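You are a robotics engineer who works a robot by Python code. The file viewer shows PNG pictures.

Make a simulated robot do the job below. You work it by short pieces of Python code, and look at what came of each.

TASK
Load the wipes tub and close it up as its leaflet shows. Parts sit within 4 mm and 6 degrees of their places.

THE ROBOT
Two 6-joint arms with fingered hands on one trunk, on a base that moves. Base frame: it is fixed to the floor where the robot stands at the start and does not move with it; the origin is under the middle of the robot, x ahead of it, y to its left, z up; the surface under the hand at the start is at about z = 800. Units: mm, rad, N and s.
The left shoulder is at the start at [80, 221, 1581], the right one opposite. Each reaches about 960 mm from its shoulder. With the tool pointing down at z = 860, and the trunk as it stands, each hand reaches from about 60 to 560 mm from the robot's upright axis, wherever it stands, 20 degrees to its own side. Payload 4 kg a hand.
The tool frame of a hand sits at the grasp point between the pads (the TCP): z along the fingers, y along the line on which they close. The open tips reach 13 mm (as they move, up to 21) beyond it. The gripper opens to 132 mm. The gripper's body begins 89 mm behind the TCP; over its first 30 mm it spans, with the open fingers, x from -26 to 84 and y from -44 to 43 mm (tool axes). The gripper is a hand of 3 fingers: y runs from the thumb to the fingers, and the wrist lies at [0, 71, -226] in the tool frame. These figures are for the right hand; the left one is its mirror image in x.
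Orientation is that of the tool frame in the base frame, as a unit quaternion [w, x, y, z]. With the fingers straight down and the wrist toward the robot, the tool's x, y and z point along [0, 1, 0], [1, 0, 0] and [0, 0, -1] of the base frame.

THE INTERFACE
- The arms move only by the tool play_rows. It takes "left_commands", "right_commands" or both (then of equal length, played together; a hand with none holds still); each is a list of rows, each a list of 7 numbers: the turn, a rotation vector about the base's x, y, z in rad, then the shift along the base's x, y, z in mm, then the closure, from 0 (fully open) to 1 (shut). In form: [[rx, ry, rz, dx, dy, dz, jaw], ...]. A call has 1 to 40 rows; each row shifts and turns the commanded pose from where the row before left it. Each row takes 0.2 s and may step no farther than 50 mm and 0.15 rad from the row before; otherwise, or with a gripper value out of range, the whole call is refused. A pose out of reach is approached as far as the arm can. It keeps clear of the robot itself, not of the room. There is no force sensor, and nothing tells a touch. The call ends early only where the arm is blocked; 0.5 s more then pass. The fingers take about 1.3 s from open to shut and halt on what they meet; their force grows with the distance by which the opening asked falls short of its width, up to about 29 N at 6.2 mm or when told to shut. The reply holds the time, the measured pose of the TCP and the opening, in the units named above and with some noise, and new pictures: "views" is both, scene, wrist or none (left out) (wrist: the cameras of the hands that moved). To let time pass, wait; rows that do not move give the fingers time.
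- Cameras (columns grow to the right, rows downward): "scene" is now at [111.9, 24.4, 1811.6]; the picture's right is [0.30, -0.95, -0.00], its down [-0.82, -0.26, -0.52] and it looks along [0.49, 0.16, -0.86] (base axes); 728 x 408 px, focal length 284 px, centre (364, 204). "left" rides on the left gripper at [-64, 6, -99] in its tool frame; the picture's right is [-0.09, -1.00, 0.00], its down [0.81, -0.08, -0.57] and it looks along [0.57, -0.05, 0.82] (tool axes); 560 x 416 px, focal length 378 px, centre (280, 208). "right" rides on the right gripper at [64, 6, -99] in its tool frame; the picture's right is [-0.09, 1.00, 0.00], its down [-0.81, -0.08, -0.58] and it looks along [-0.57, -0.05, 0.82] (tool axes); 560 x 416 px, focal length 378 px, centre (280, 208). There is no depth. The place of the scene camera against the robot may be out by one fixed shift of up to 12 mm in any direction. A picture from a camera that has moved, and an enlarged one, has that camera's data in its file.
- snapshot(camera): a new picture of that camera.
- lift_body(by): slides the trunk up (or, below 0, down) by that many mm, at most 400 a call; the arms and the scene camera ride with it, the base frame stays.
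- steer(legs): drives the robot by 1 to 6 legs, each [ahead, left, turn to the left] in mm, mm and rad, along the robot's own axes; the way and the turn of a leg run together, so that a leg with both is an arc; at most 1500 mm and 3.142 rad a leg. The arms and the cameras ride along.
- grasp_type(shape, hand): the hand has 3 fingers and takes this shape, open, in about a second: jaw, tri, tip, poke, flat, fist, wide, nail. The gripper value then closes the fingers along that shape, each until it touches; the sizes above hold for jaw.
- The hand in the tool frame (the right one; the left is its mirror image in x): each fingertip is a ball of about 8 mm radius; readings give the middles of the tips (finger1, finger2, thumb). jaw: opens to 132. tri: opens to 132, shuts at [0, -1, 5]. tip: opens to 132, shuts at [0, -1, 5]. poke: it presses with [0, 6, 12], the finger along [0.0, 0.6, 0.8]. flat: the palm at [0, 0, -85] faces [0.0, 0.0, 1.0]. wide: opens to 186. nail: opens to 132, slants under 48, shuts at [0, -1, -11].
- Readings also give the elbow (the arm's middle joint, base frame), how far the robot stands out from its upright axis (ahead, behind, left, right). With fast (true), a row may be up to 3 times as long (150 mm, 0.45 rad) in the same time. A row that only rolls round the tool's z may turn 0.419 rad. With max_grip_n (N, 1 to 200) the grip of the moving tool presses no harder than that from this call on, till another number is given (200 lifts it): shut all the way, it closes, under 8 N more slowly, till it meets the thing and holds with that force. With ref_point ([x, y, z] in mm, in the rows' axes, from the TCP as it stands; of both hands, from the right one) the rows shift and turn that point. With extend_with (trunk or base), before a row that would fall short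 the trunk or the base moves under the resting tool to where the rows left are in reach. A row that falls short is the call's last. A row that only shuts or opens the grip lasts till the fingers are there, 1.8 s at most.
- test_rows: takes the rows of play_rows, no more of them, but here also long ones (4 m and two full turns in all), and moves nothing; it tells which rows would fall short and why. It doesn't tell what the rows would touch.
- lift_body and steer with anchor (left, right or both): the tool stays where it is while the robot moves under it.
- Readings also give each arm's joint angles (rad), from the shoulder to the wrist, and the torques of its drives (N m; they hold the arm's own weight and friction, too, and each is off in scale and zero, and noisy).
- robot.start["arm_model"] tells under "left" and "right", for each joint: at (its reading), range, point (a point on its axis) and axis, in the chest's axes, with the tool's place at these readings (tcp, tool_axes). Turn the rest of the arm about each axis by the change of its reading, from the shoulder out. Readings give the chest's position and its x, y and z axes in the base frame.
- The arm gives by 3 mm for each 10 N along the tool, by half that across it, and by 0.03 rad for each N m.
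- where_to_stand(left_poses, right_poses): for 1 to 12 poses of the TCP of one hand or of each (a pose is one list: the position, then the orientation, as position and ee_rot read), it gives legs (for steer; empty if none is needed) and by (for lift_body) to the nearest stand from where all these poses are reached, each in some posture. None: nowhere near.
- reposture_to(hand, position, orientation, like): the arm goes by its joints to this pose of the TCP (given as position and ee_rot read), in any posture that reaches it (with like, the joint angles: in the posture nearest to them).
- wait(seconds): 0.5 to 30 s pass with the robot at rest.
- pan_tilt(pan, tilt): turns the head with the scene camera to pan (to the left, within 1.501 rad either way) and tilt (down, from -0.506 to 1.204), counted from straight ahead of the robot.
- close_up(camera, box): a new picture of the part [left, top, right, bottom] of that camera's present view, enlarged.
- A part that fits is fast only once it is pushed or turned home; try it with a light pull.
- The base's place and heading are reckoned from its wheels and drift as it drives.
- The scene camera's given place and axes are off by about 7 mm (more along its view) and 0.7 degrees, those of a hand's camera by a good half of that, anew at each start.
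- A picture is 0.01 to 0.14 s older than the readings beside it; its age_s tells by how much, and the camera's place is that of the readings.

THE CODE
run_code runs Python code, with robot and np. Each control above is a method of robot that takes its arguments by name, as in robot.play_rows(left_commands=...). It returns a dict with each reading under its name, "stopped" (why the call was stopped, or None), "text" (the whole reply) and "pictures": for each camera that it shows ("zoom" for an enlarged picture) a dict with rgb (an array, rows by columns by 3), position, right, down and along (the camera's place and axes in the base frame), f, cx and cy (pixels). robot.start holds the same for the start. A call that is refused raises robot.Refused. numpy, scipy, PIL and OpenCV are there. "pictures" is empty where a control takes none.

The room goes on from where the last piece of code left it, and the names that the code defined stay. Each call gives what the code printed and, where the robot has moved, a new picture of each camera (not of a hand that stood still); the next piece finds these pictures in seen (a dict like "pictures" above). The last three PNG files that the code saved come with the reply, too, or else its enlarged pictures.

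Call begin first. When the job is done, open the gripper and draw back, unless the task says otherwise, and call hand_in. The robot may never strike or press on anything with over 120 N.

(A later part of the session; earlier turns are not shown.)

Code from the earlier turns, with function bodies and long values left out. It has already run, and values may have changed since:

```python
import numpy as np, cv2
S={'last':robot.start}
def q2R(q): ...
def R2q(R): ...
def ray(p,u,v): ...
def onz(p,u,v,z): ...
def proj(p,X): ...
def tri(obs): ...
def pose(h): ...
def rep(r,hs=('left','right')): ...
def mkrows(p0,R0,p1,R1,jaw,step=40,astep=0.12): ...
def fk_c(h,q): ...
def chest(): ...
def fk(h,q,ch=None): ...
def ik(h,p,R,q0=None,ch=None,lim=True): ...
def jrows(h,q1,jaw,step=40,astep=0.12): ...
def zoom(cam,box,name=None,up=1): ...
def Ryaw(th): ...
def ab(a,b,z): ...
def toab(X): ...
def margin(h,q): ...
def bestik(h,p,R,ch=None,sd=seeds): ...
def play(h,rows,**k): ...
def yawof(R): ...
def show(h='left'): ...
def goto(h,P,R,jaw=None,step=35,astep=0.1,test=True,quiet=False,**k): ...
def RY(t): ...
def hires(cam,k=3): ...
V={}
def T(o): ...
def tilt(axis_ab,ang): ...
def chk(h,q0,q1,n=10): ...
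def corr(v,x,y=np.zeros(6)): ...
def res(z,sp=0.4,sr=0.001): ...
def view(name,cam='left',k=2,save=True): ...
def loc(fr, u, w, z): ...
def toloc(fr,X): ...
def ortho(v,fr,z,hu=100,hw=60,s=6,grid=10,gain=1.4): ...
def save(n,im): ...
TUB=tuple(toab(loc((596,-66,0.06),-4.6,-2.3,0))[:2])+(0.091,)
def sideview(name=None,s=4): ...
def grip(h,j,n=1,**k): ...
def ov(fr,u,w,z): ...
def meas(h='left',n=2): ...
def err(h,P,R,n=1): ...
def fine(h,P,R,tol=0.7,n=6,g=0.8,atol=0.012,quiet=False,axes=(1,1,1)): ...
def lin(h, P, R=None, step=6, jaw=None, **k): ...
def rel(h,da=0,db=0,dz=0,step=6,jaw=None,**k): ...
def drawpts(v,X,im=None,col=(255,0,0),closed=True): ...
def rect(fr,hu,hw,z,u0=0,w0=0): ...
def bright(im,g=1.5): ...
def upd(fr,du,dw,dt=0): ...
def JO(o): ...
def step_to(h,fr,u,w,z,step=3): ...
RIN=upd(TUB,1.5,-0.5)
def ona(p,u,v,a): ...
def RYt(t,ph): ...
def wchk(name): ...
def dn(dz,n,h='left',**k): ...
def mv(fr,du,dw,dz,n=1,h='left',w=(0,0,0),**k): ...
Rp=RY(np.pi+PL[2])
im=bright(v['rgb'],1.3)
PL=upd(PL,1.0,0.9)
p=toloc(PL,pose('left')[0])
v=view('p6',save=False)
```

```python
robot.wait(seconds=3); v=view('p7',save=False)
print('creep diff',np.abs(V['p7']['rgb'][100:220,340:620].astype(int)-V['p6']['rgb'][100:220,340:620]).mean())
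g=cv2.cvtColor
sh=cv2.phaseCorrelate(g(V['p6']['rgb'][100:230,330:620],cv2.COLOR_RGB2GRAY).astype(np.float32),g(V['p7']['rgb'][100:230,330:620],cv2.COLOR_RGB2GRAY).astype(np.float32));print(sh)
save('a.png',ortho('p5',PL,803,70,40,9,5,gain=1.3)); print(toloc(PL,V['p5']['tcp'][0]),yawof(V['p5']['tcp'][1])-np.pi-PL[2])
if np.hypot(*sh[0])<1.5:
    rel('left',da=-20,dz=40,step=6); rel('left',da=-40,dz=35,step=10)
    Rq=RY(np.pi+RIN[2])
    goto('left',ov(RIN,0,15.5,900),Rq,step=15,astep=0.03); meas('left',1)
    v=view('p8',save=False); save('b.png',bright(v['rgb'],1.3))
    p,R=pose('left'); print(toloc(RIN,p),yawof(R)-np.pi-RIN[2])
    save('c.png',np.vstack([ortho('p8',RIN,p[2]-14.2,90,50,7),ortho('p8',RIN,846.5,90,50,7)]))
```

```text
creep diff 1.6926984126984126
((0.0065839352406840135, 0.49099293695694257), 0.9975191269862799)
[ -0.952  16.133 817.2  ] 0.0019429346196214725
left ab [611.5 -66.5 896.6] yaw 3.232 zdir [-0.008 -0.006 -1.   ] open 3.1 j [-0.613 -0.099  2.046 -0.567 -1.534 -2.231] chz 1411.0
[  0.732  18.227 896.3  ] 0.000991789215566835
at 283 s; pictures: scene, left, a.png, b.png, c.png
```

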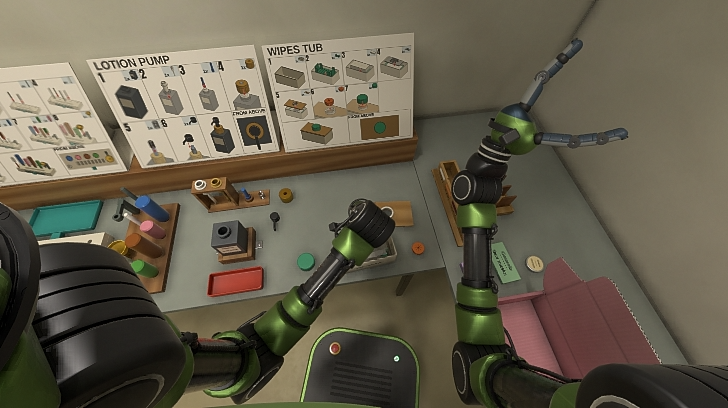

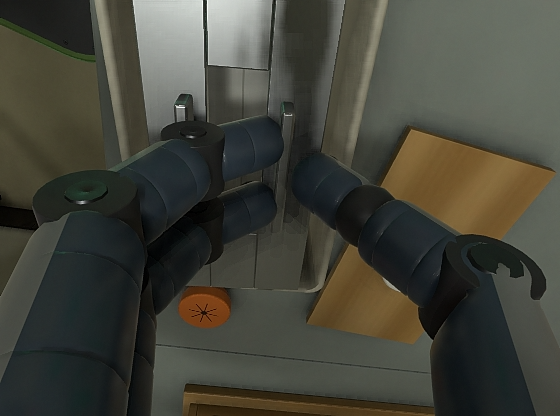

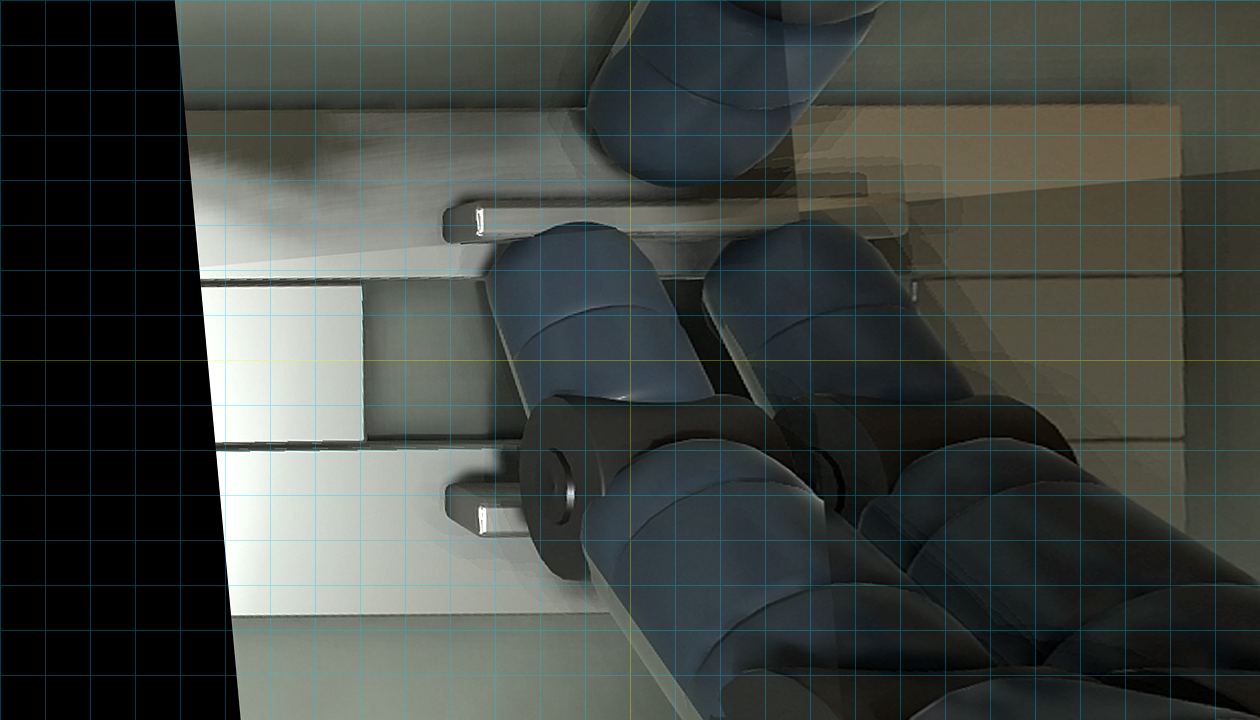

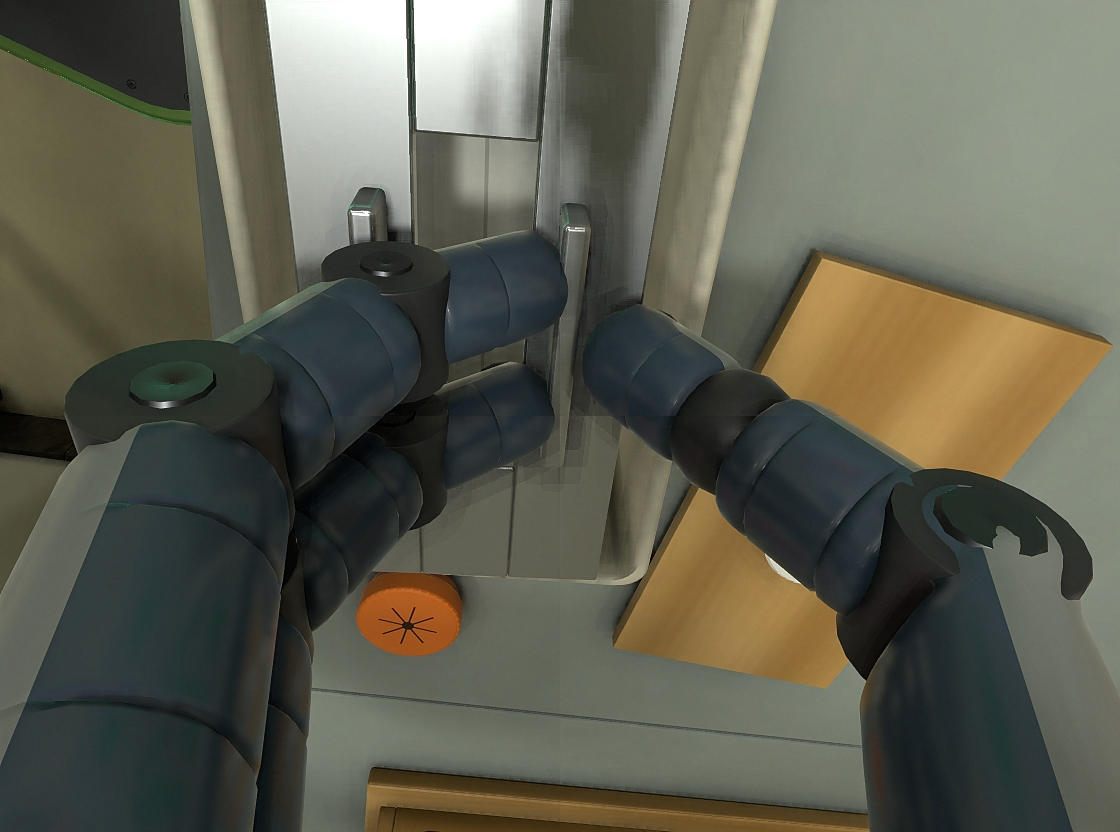

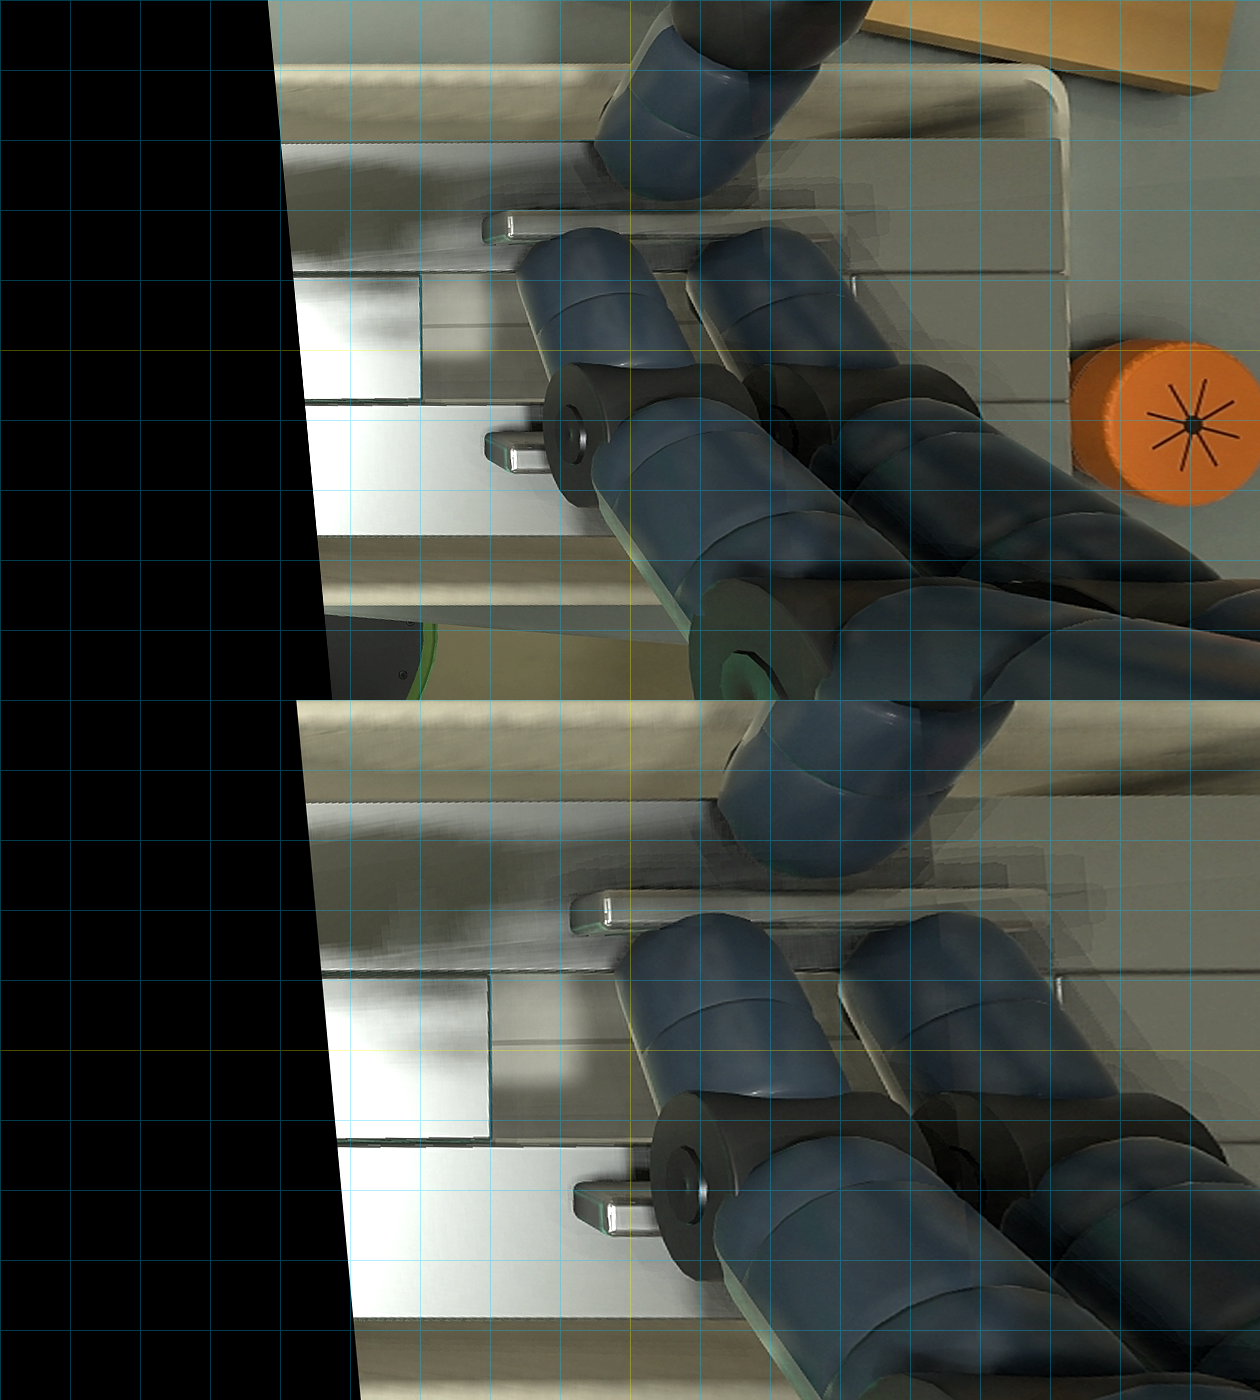

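```python
Rq=RY(np.pi+RIN[2]-0.004)
lin('left',ov(RIN,-0.1,17.2,874),Rq,step=4); fine('left',ov(RIN,-0.1,17.2,872),Rq,tol=0.8,n=4)
def pchk(name):
    v=view(name,save=False); p,R=pose('left'); print(toloc(RIN,p),yawof(R)-np.pi-RIN[2],toab(R.as_matrix()[:,2]))
    save('a.png',np.vstack([ortho(name,RIN,p[2]-14.2,90,50,7,gain=1.8),ortho(name,RIN,863.7,90,50,7,gain=1.8)]))
    save('b.png',bright(v['rgb'],1.6))
pchk('p9')
```

```text
fine 4 err ab [-0.1  1.2  0.2] rot [-2. -1.  5.] open 3.1
[ -1.313  17.155 871.8  ] -0.008972751880058888 [-0.001  0.002 -1.   ]
at 290 s; pictures: scene, left, a.png, b.png
```

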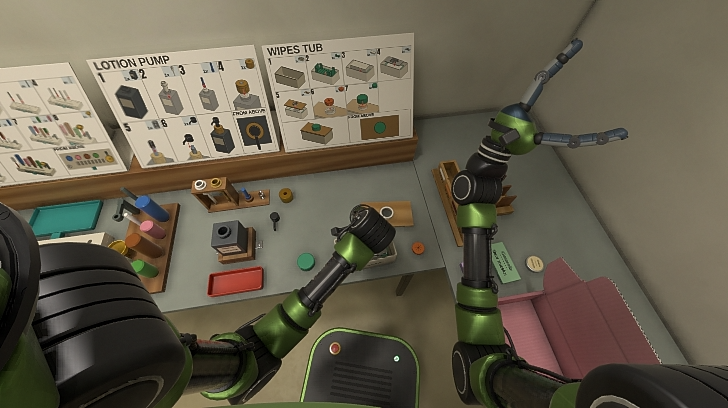

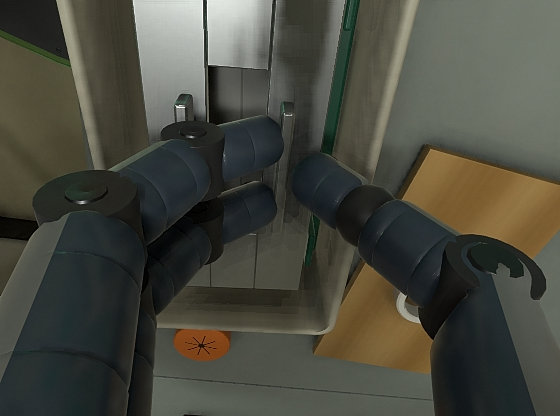

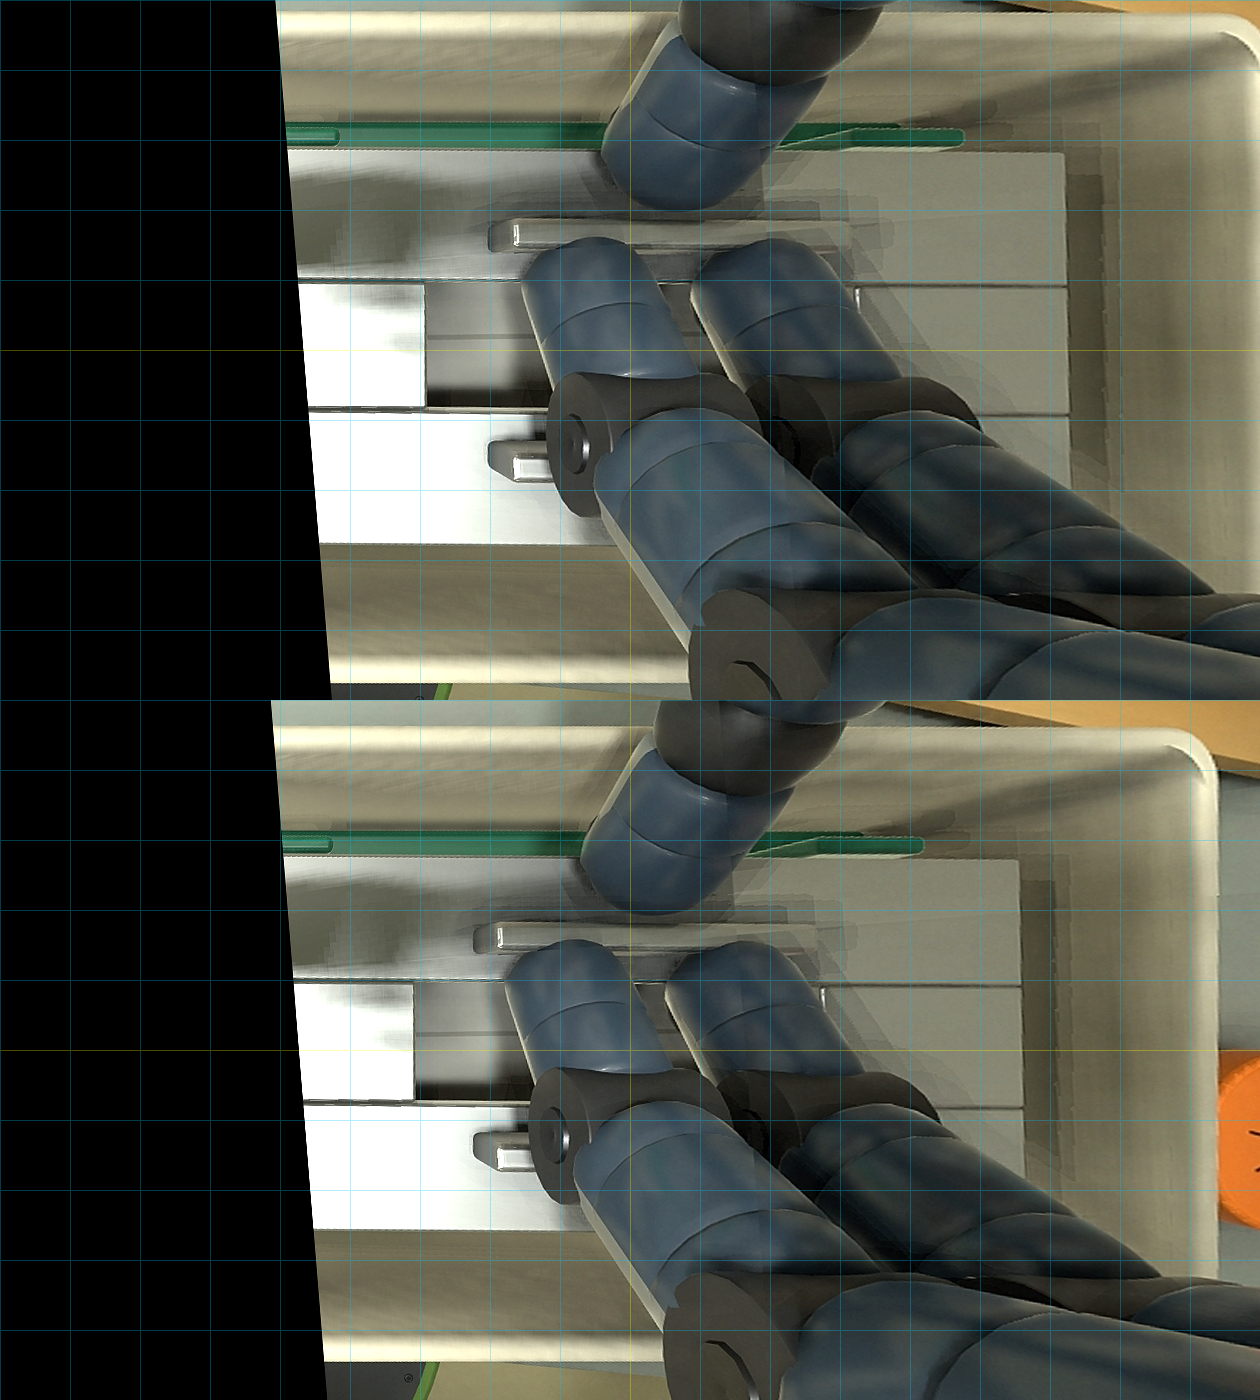

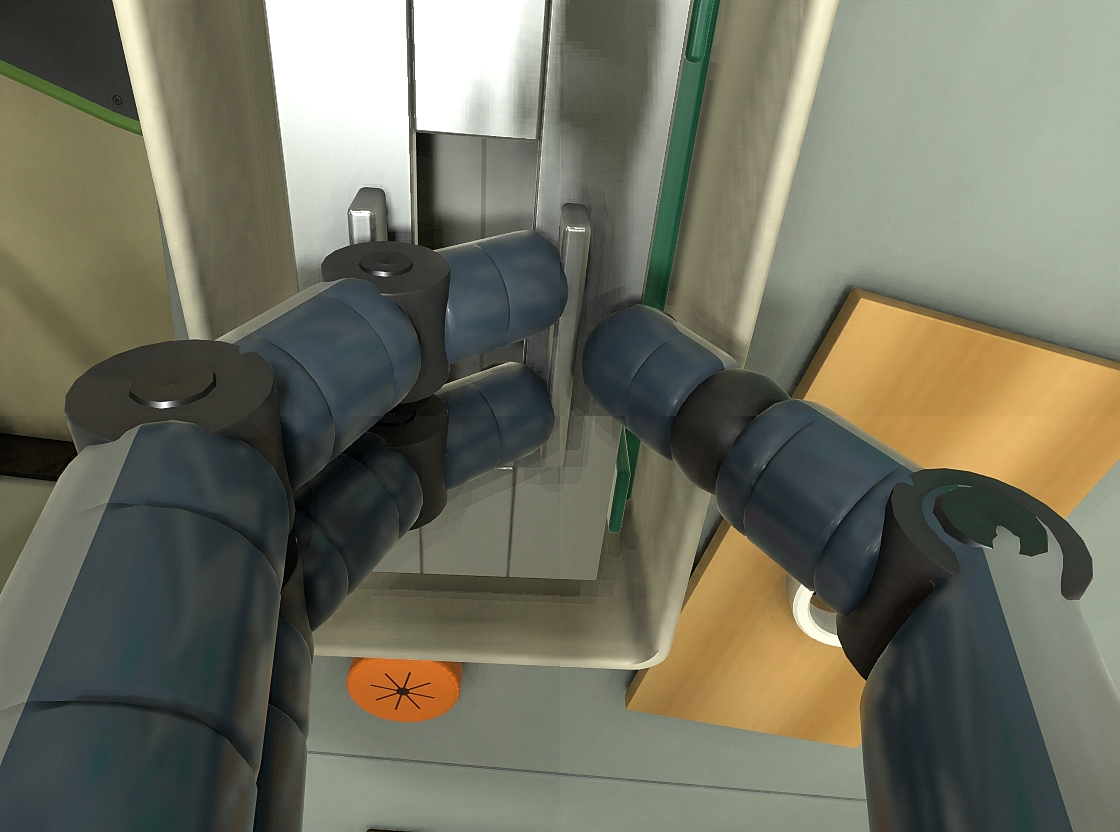

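```python
mv(RIN,0,0.6,-5,2); mv(RIN,0,0,-3,1)
pchk('p10')
```

```text
at [ -1.   16.6 866.7] open 3.1 [[-11.3, 8.5, 5.3], [12.3, 8.8, 4.6], [0.3, -9.8, 4.3]] tq [0.09, 7.93, -1.01, 7.68, -0.6, 0.46, -0.16]
at [ -0.4  16.6 864.9] open 3.1 [[-11.3, 8.5, 5.3], [12.3, 8.8, 4.6], [0.3, -9.8, 4.3]] tq [0.17, 6.83, -1.1, 7.16, -0.61, 0.55, -0.09]
[ -0.412  16.557 864.9  ] -0.008972751880058888 [-0.001  0.002 -1.   ]
at 293 s; pictures: scene, left, a.png, b.png
```

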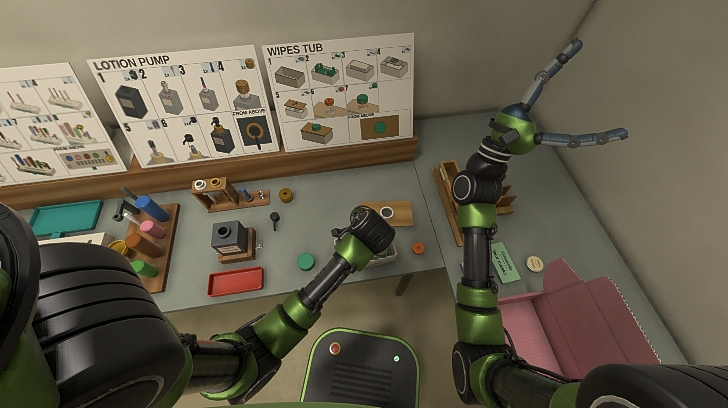

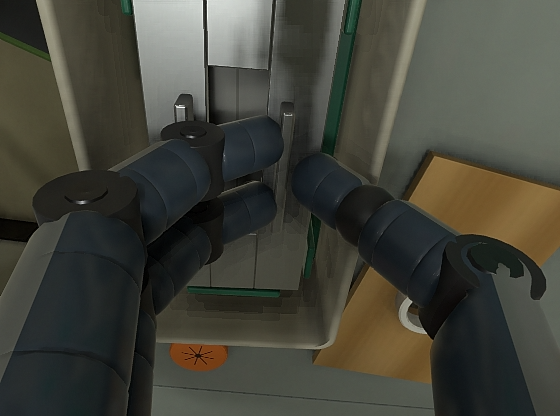

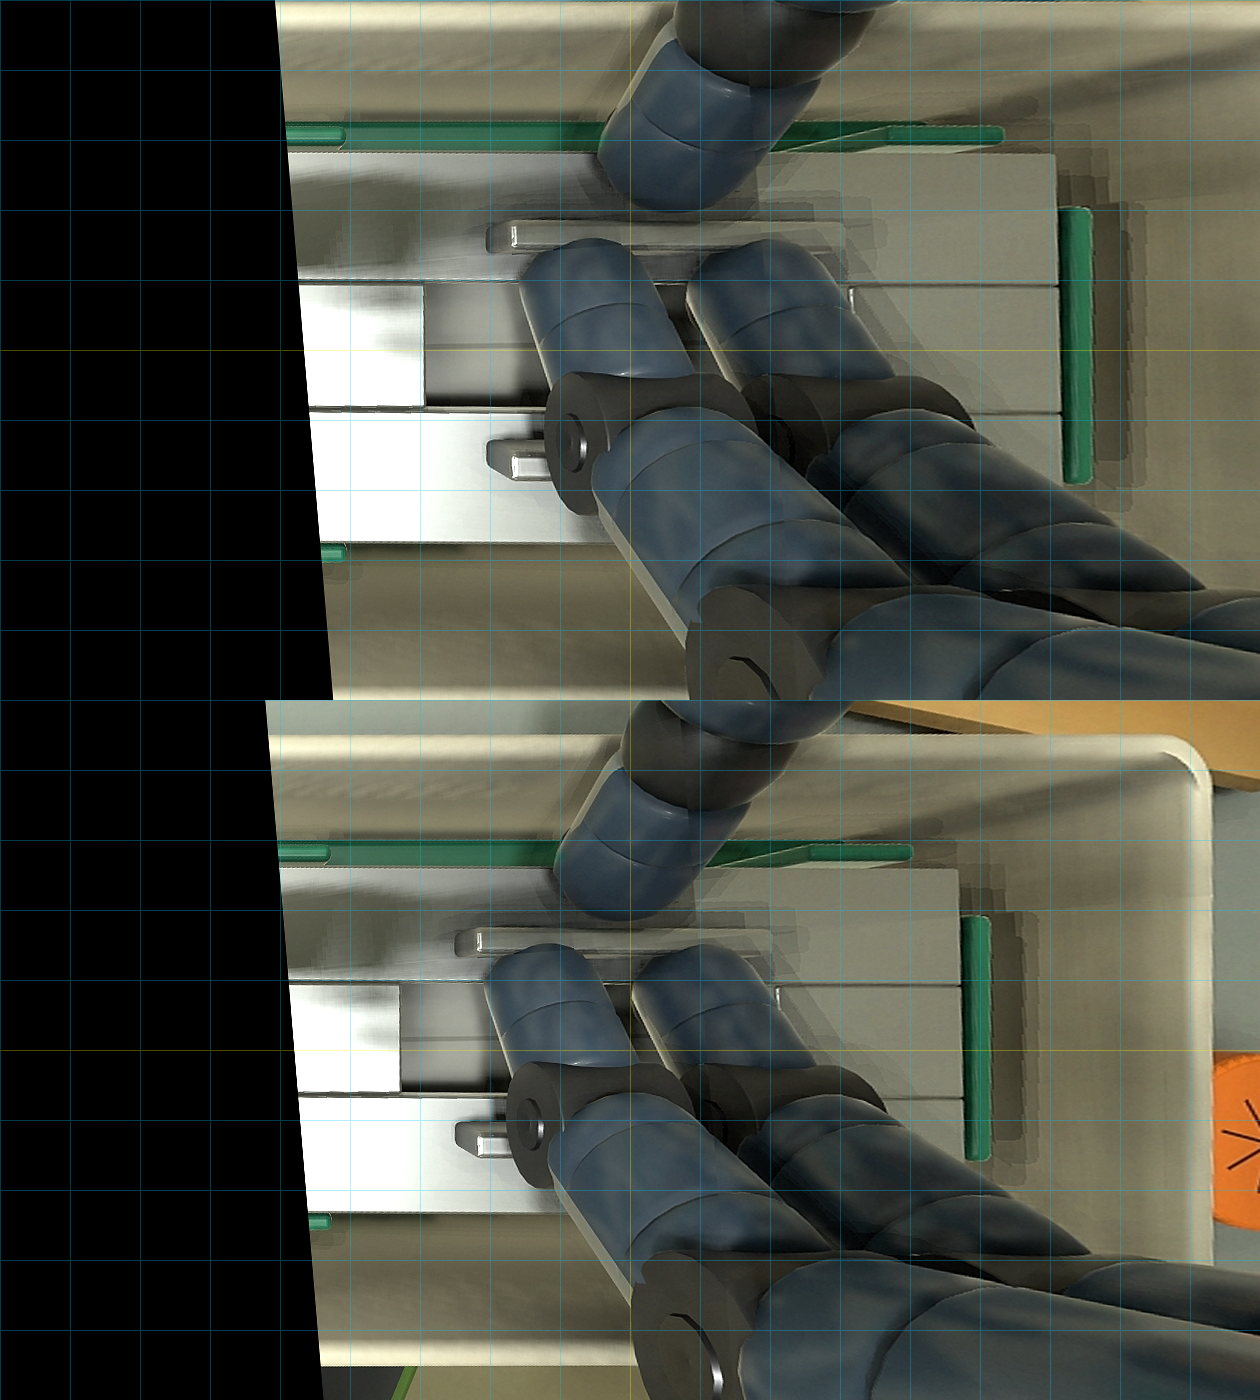

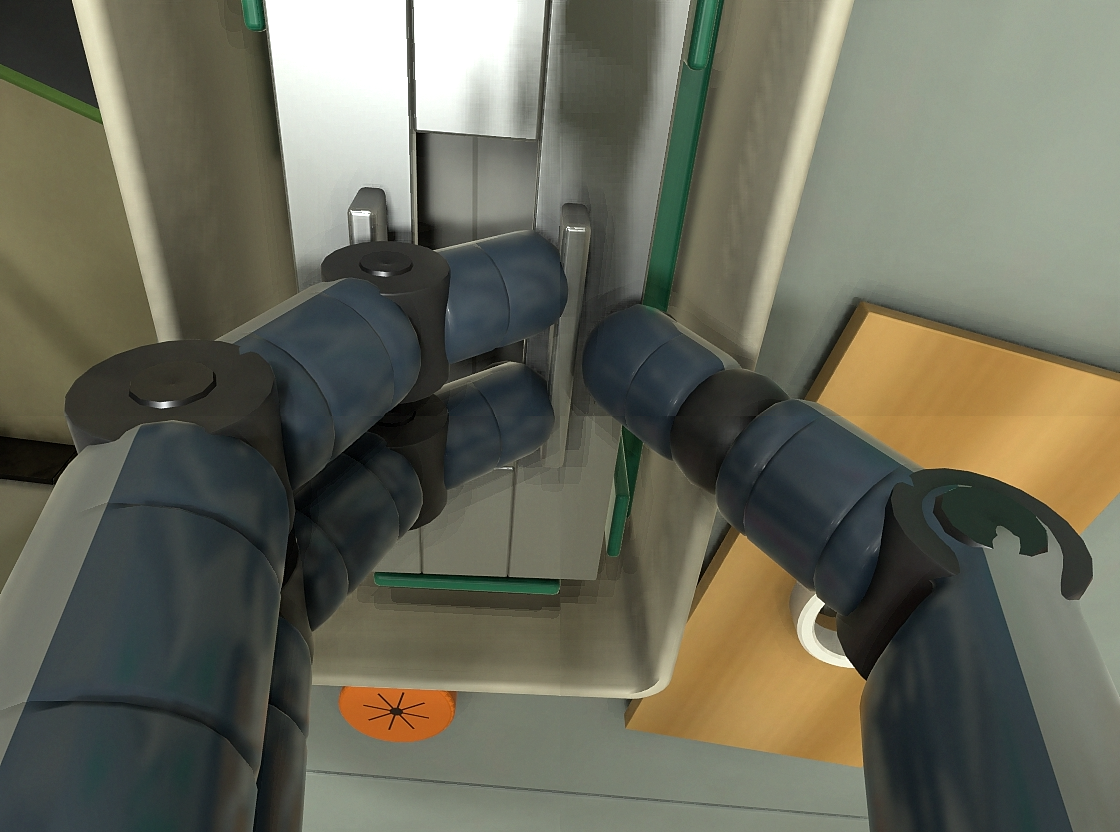

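```python
mv(RIN,0,0,-3.5,2)
pchk('p11')
```

```text
at [ -1.5  16.3 862. ] open 3.1 [[-11.3, 8.5, 5.3], [12.3, 8.8, 4.6], [0.3, -9.8, 4.3]] tq [0.92, 7.48, -1.09, 6.4, -0.96, 1.04, -0.08]
[ -1.504  16.317 862.   ] -0.007316894657307477 [ 0.003  0.002 -1.   ]
at 294 s; pictures: scene, a.png, b.png
```

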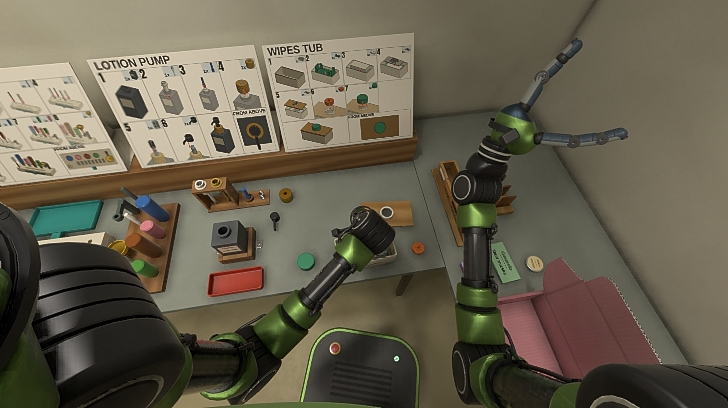

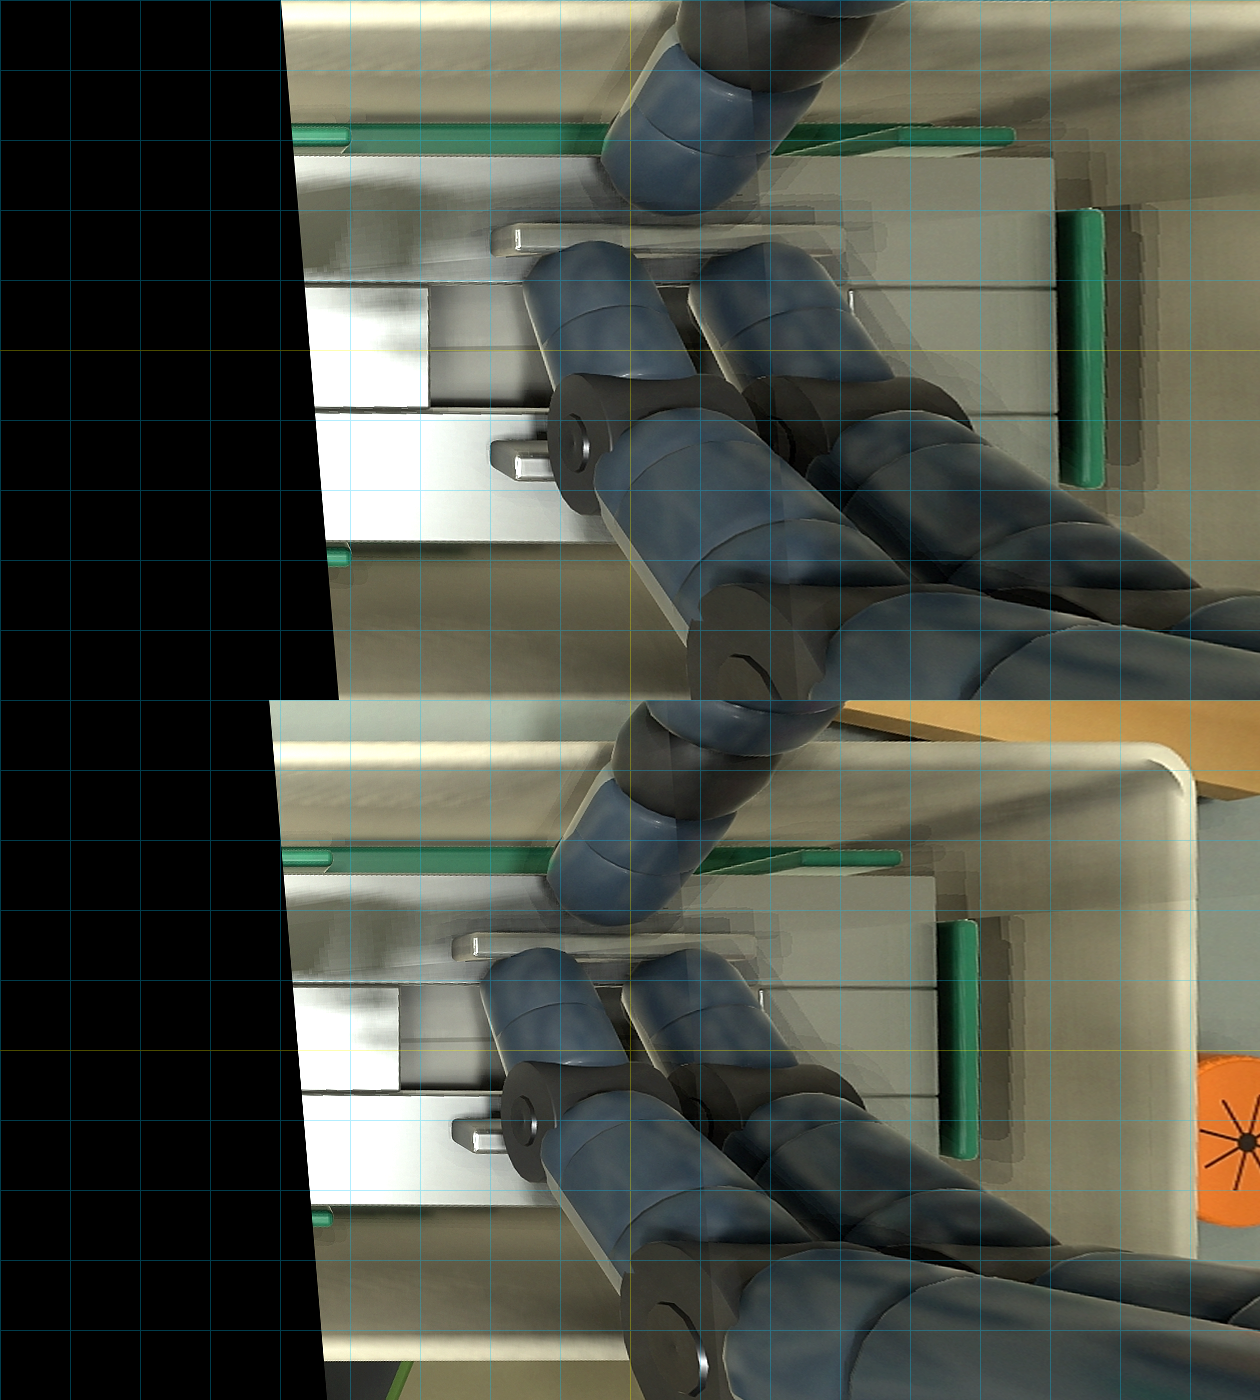

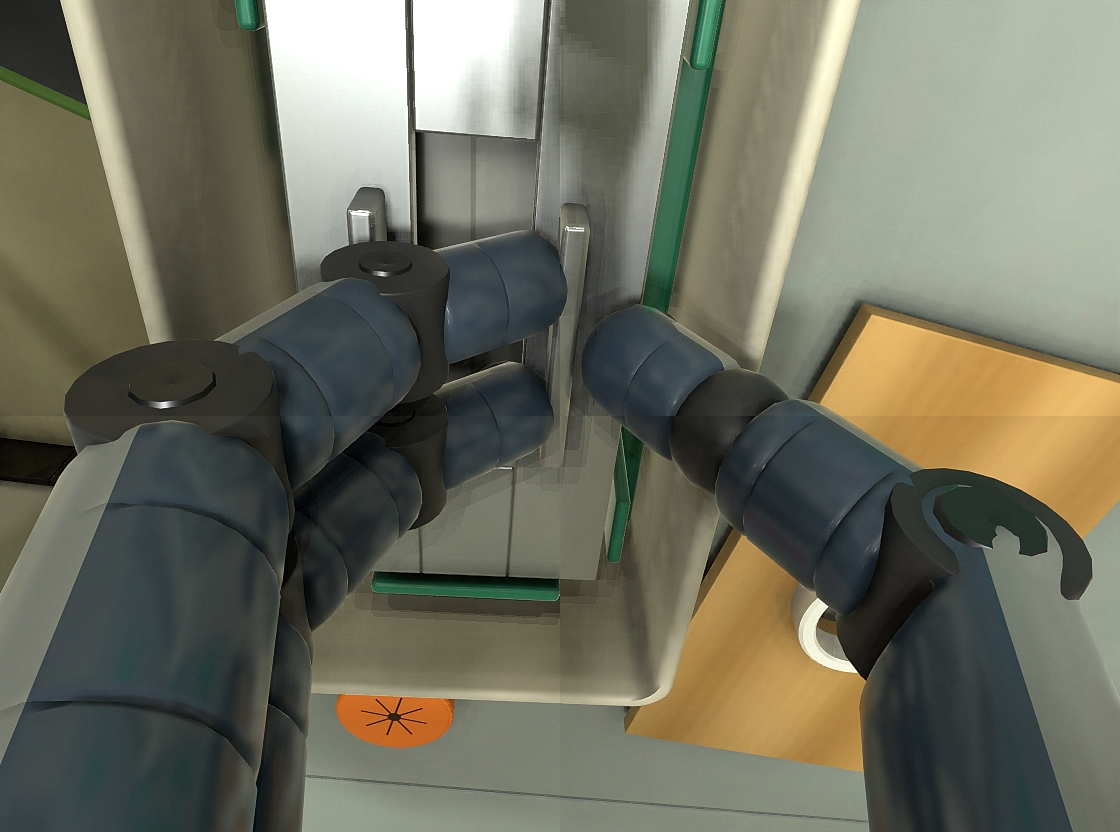

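```python
grip('left',JO(9),2); meas('left',2); print(S['last']['left_opening'],S['last']['left_fingertips'])
pchk('p12')
```

```text
8.5 [[-11.6, 12.8, 4.8], [12.3, 12.8, 5.2], [-0.2, -13.8, 4.3]]
[ -1.65   16.147 862.4  ] -0.007314116064894877 [ 0.002  0.001 -1.   ]
at 296 s; pictures: scene, left, a.png, b.png
```

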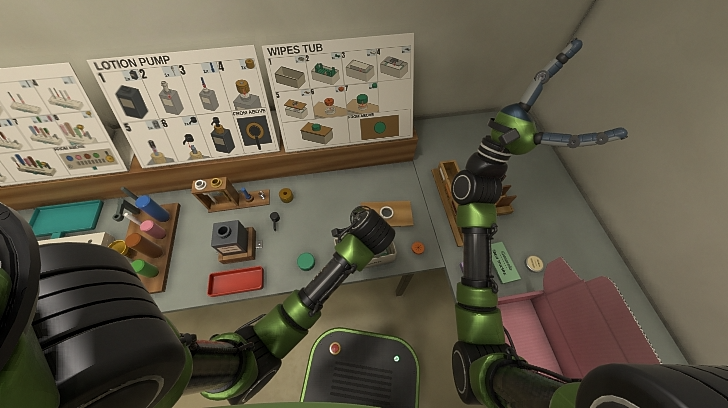

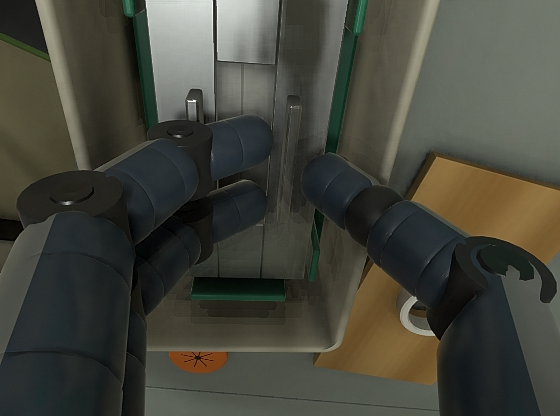

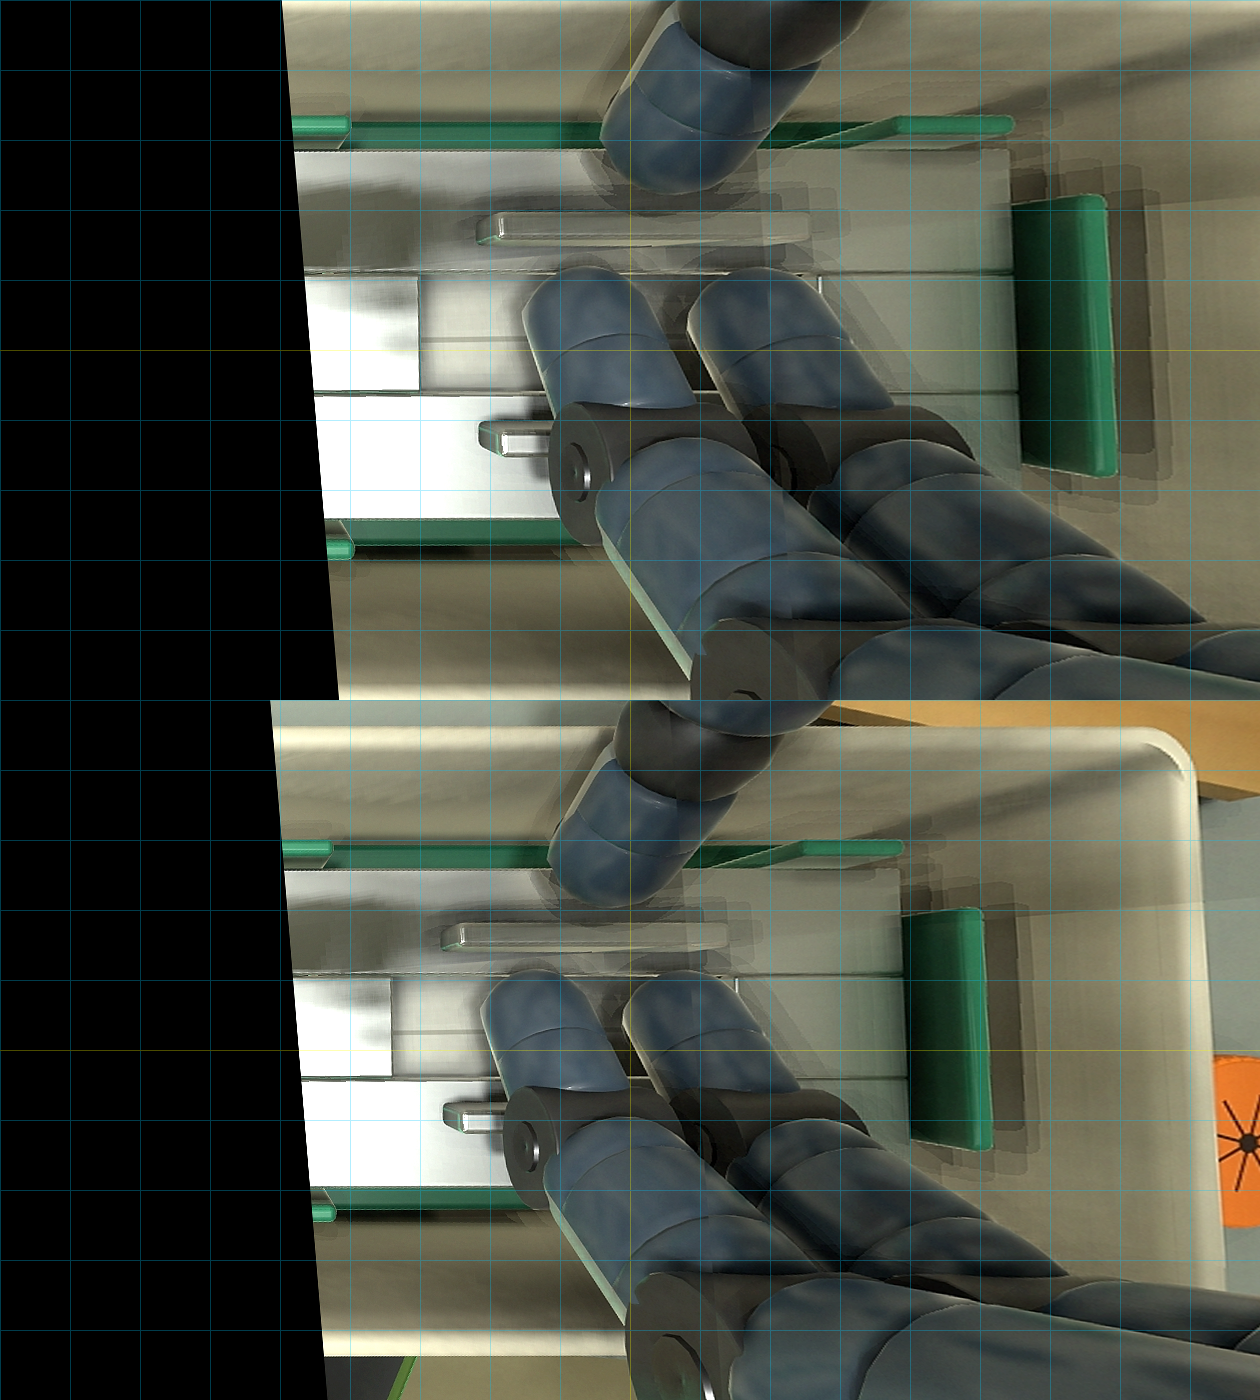

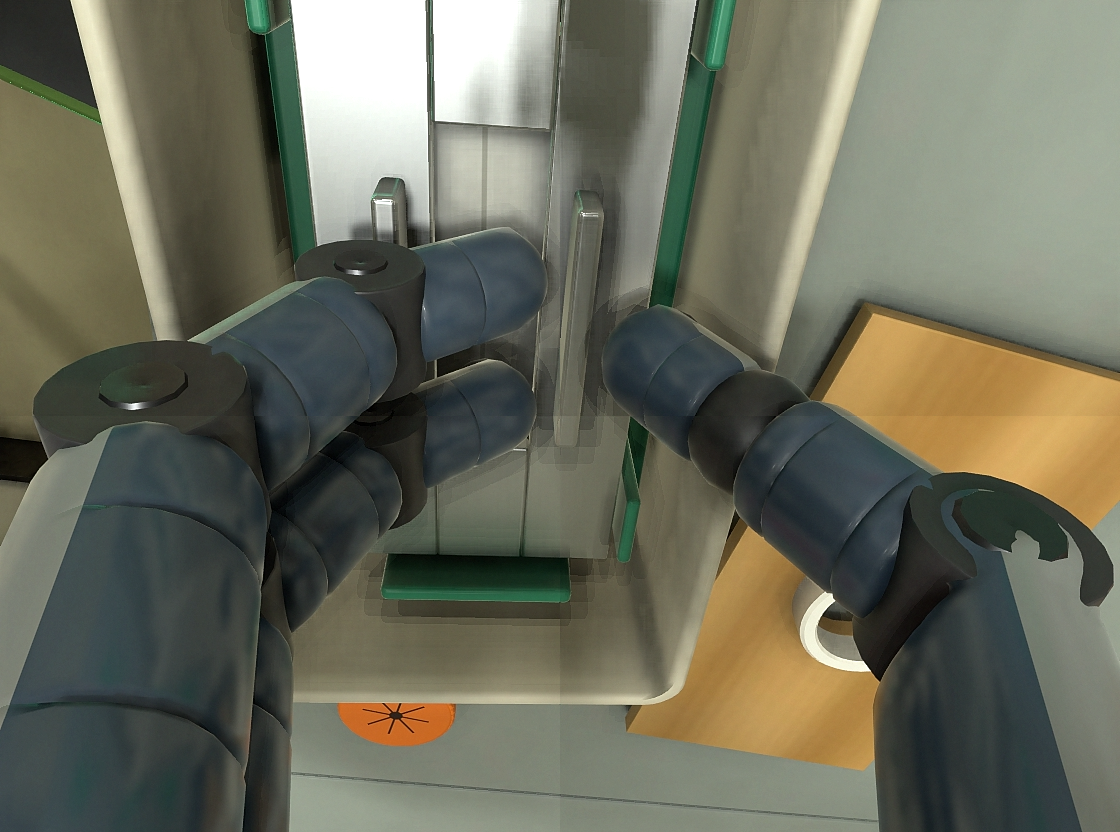

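```python
mv(RIN,0,-2.5,2.5,4); mv(RIN,0,-2,20,5); rel('left',dz=30,step=10)
goto('left',ov(TUB,10,0,935),tilt((1,0),0.3)*Rq,jaw=0); meas('left',1); view('t6',save=False)
goto('left',ov(TUB,70,20,945),Rq); meas('left',1); view('t7',save=False)
save('b.png',np.vstack([ortho(k,TUB,840.5) for k in ('t6','t7')]))
save('c.png',np.vstack([ortho(k,TUB,863.7) for k in ('t6','t7')]))
```

```text
at [ -0.1  15.1 864.9] open 8.7 [[-11.6, 12.8, 4.8], [12.3, 12.8, 5.2], [0.1, -15.9, 4.6]] tq [1.5, 7.67, -0.71, 5.98, -1.27, 0.8, -0.17]
at [ -1.6  13.8 883.1] open 9.4 [[-11.6, 12.8, 4.8], [12.3, 12.8, 5.2], [-0.2, -13.4, 3.5]] tq [-0.27, 7.06, -0.56, 6.31, -0.43, 0.39, -0.11]
left ab [591.3 -61.4 934.3] yaw 3.226 zdir [ 0.001  0.302 -0.953] open 131.4 j [-0.764  0.028  1.981 -0.808 -1.82  -2.384] chz 1412.0
left ab [604.7   0.5 943.6] yaw 3.231 zdir [ 0.001 -0.004 -1.   ] open 131.4 j [-0.489 -0.211  2.286 -0.515 -1.578 -2.398] chz 1412.0
at 305 s; pictures: scene, left, b.png, c.png
```

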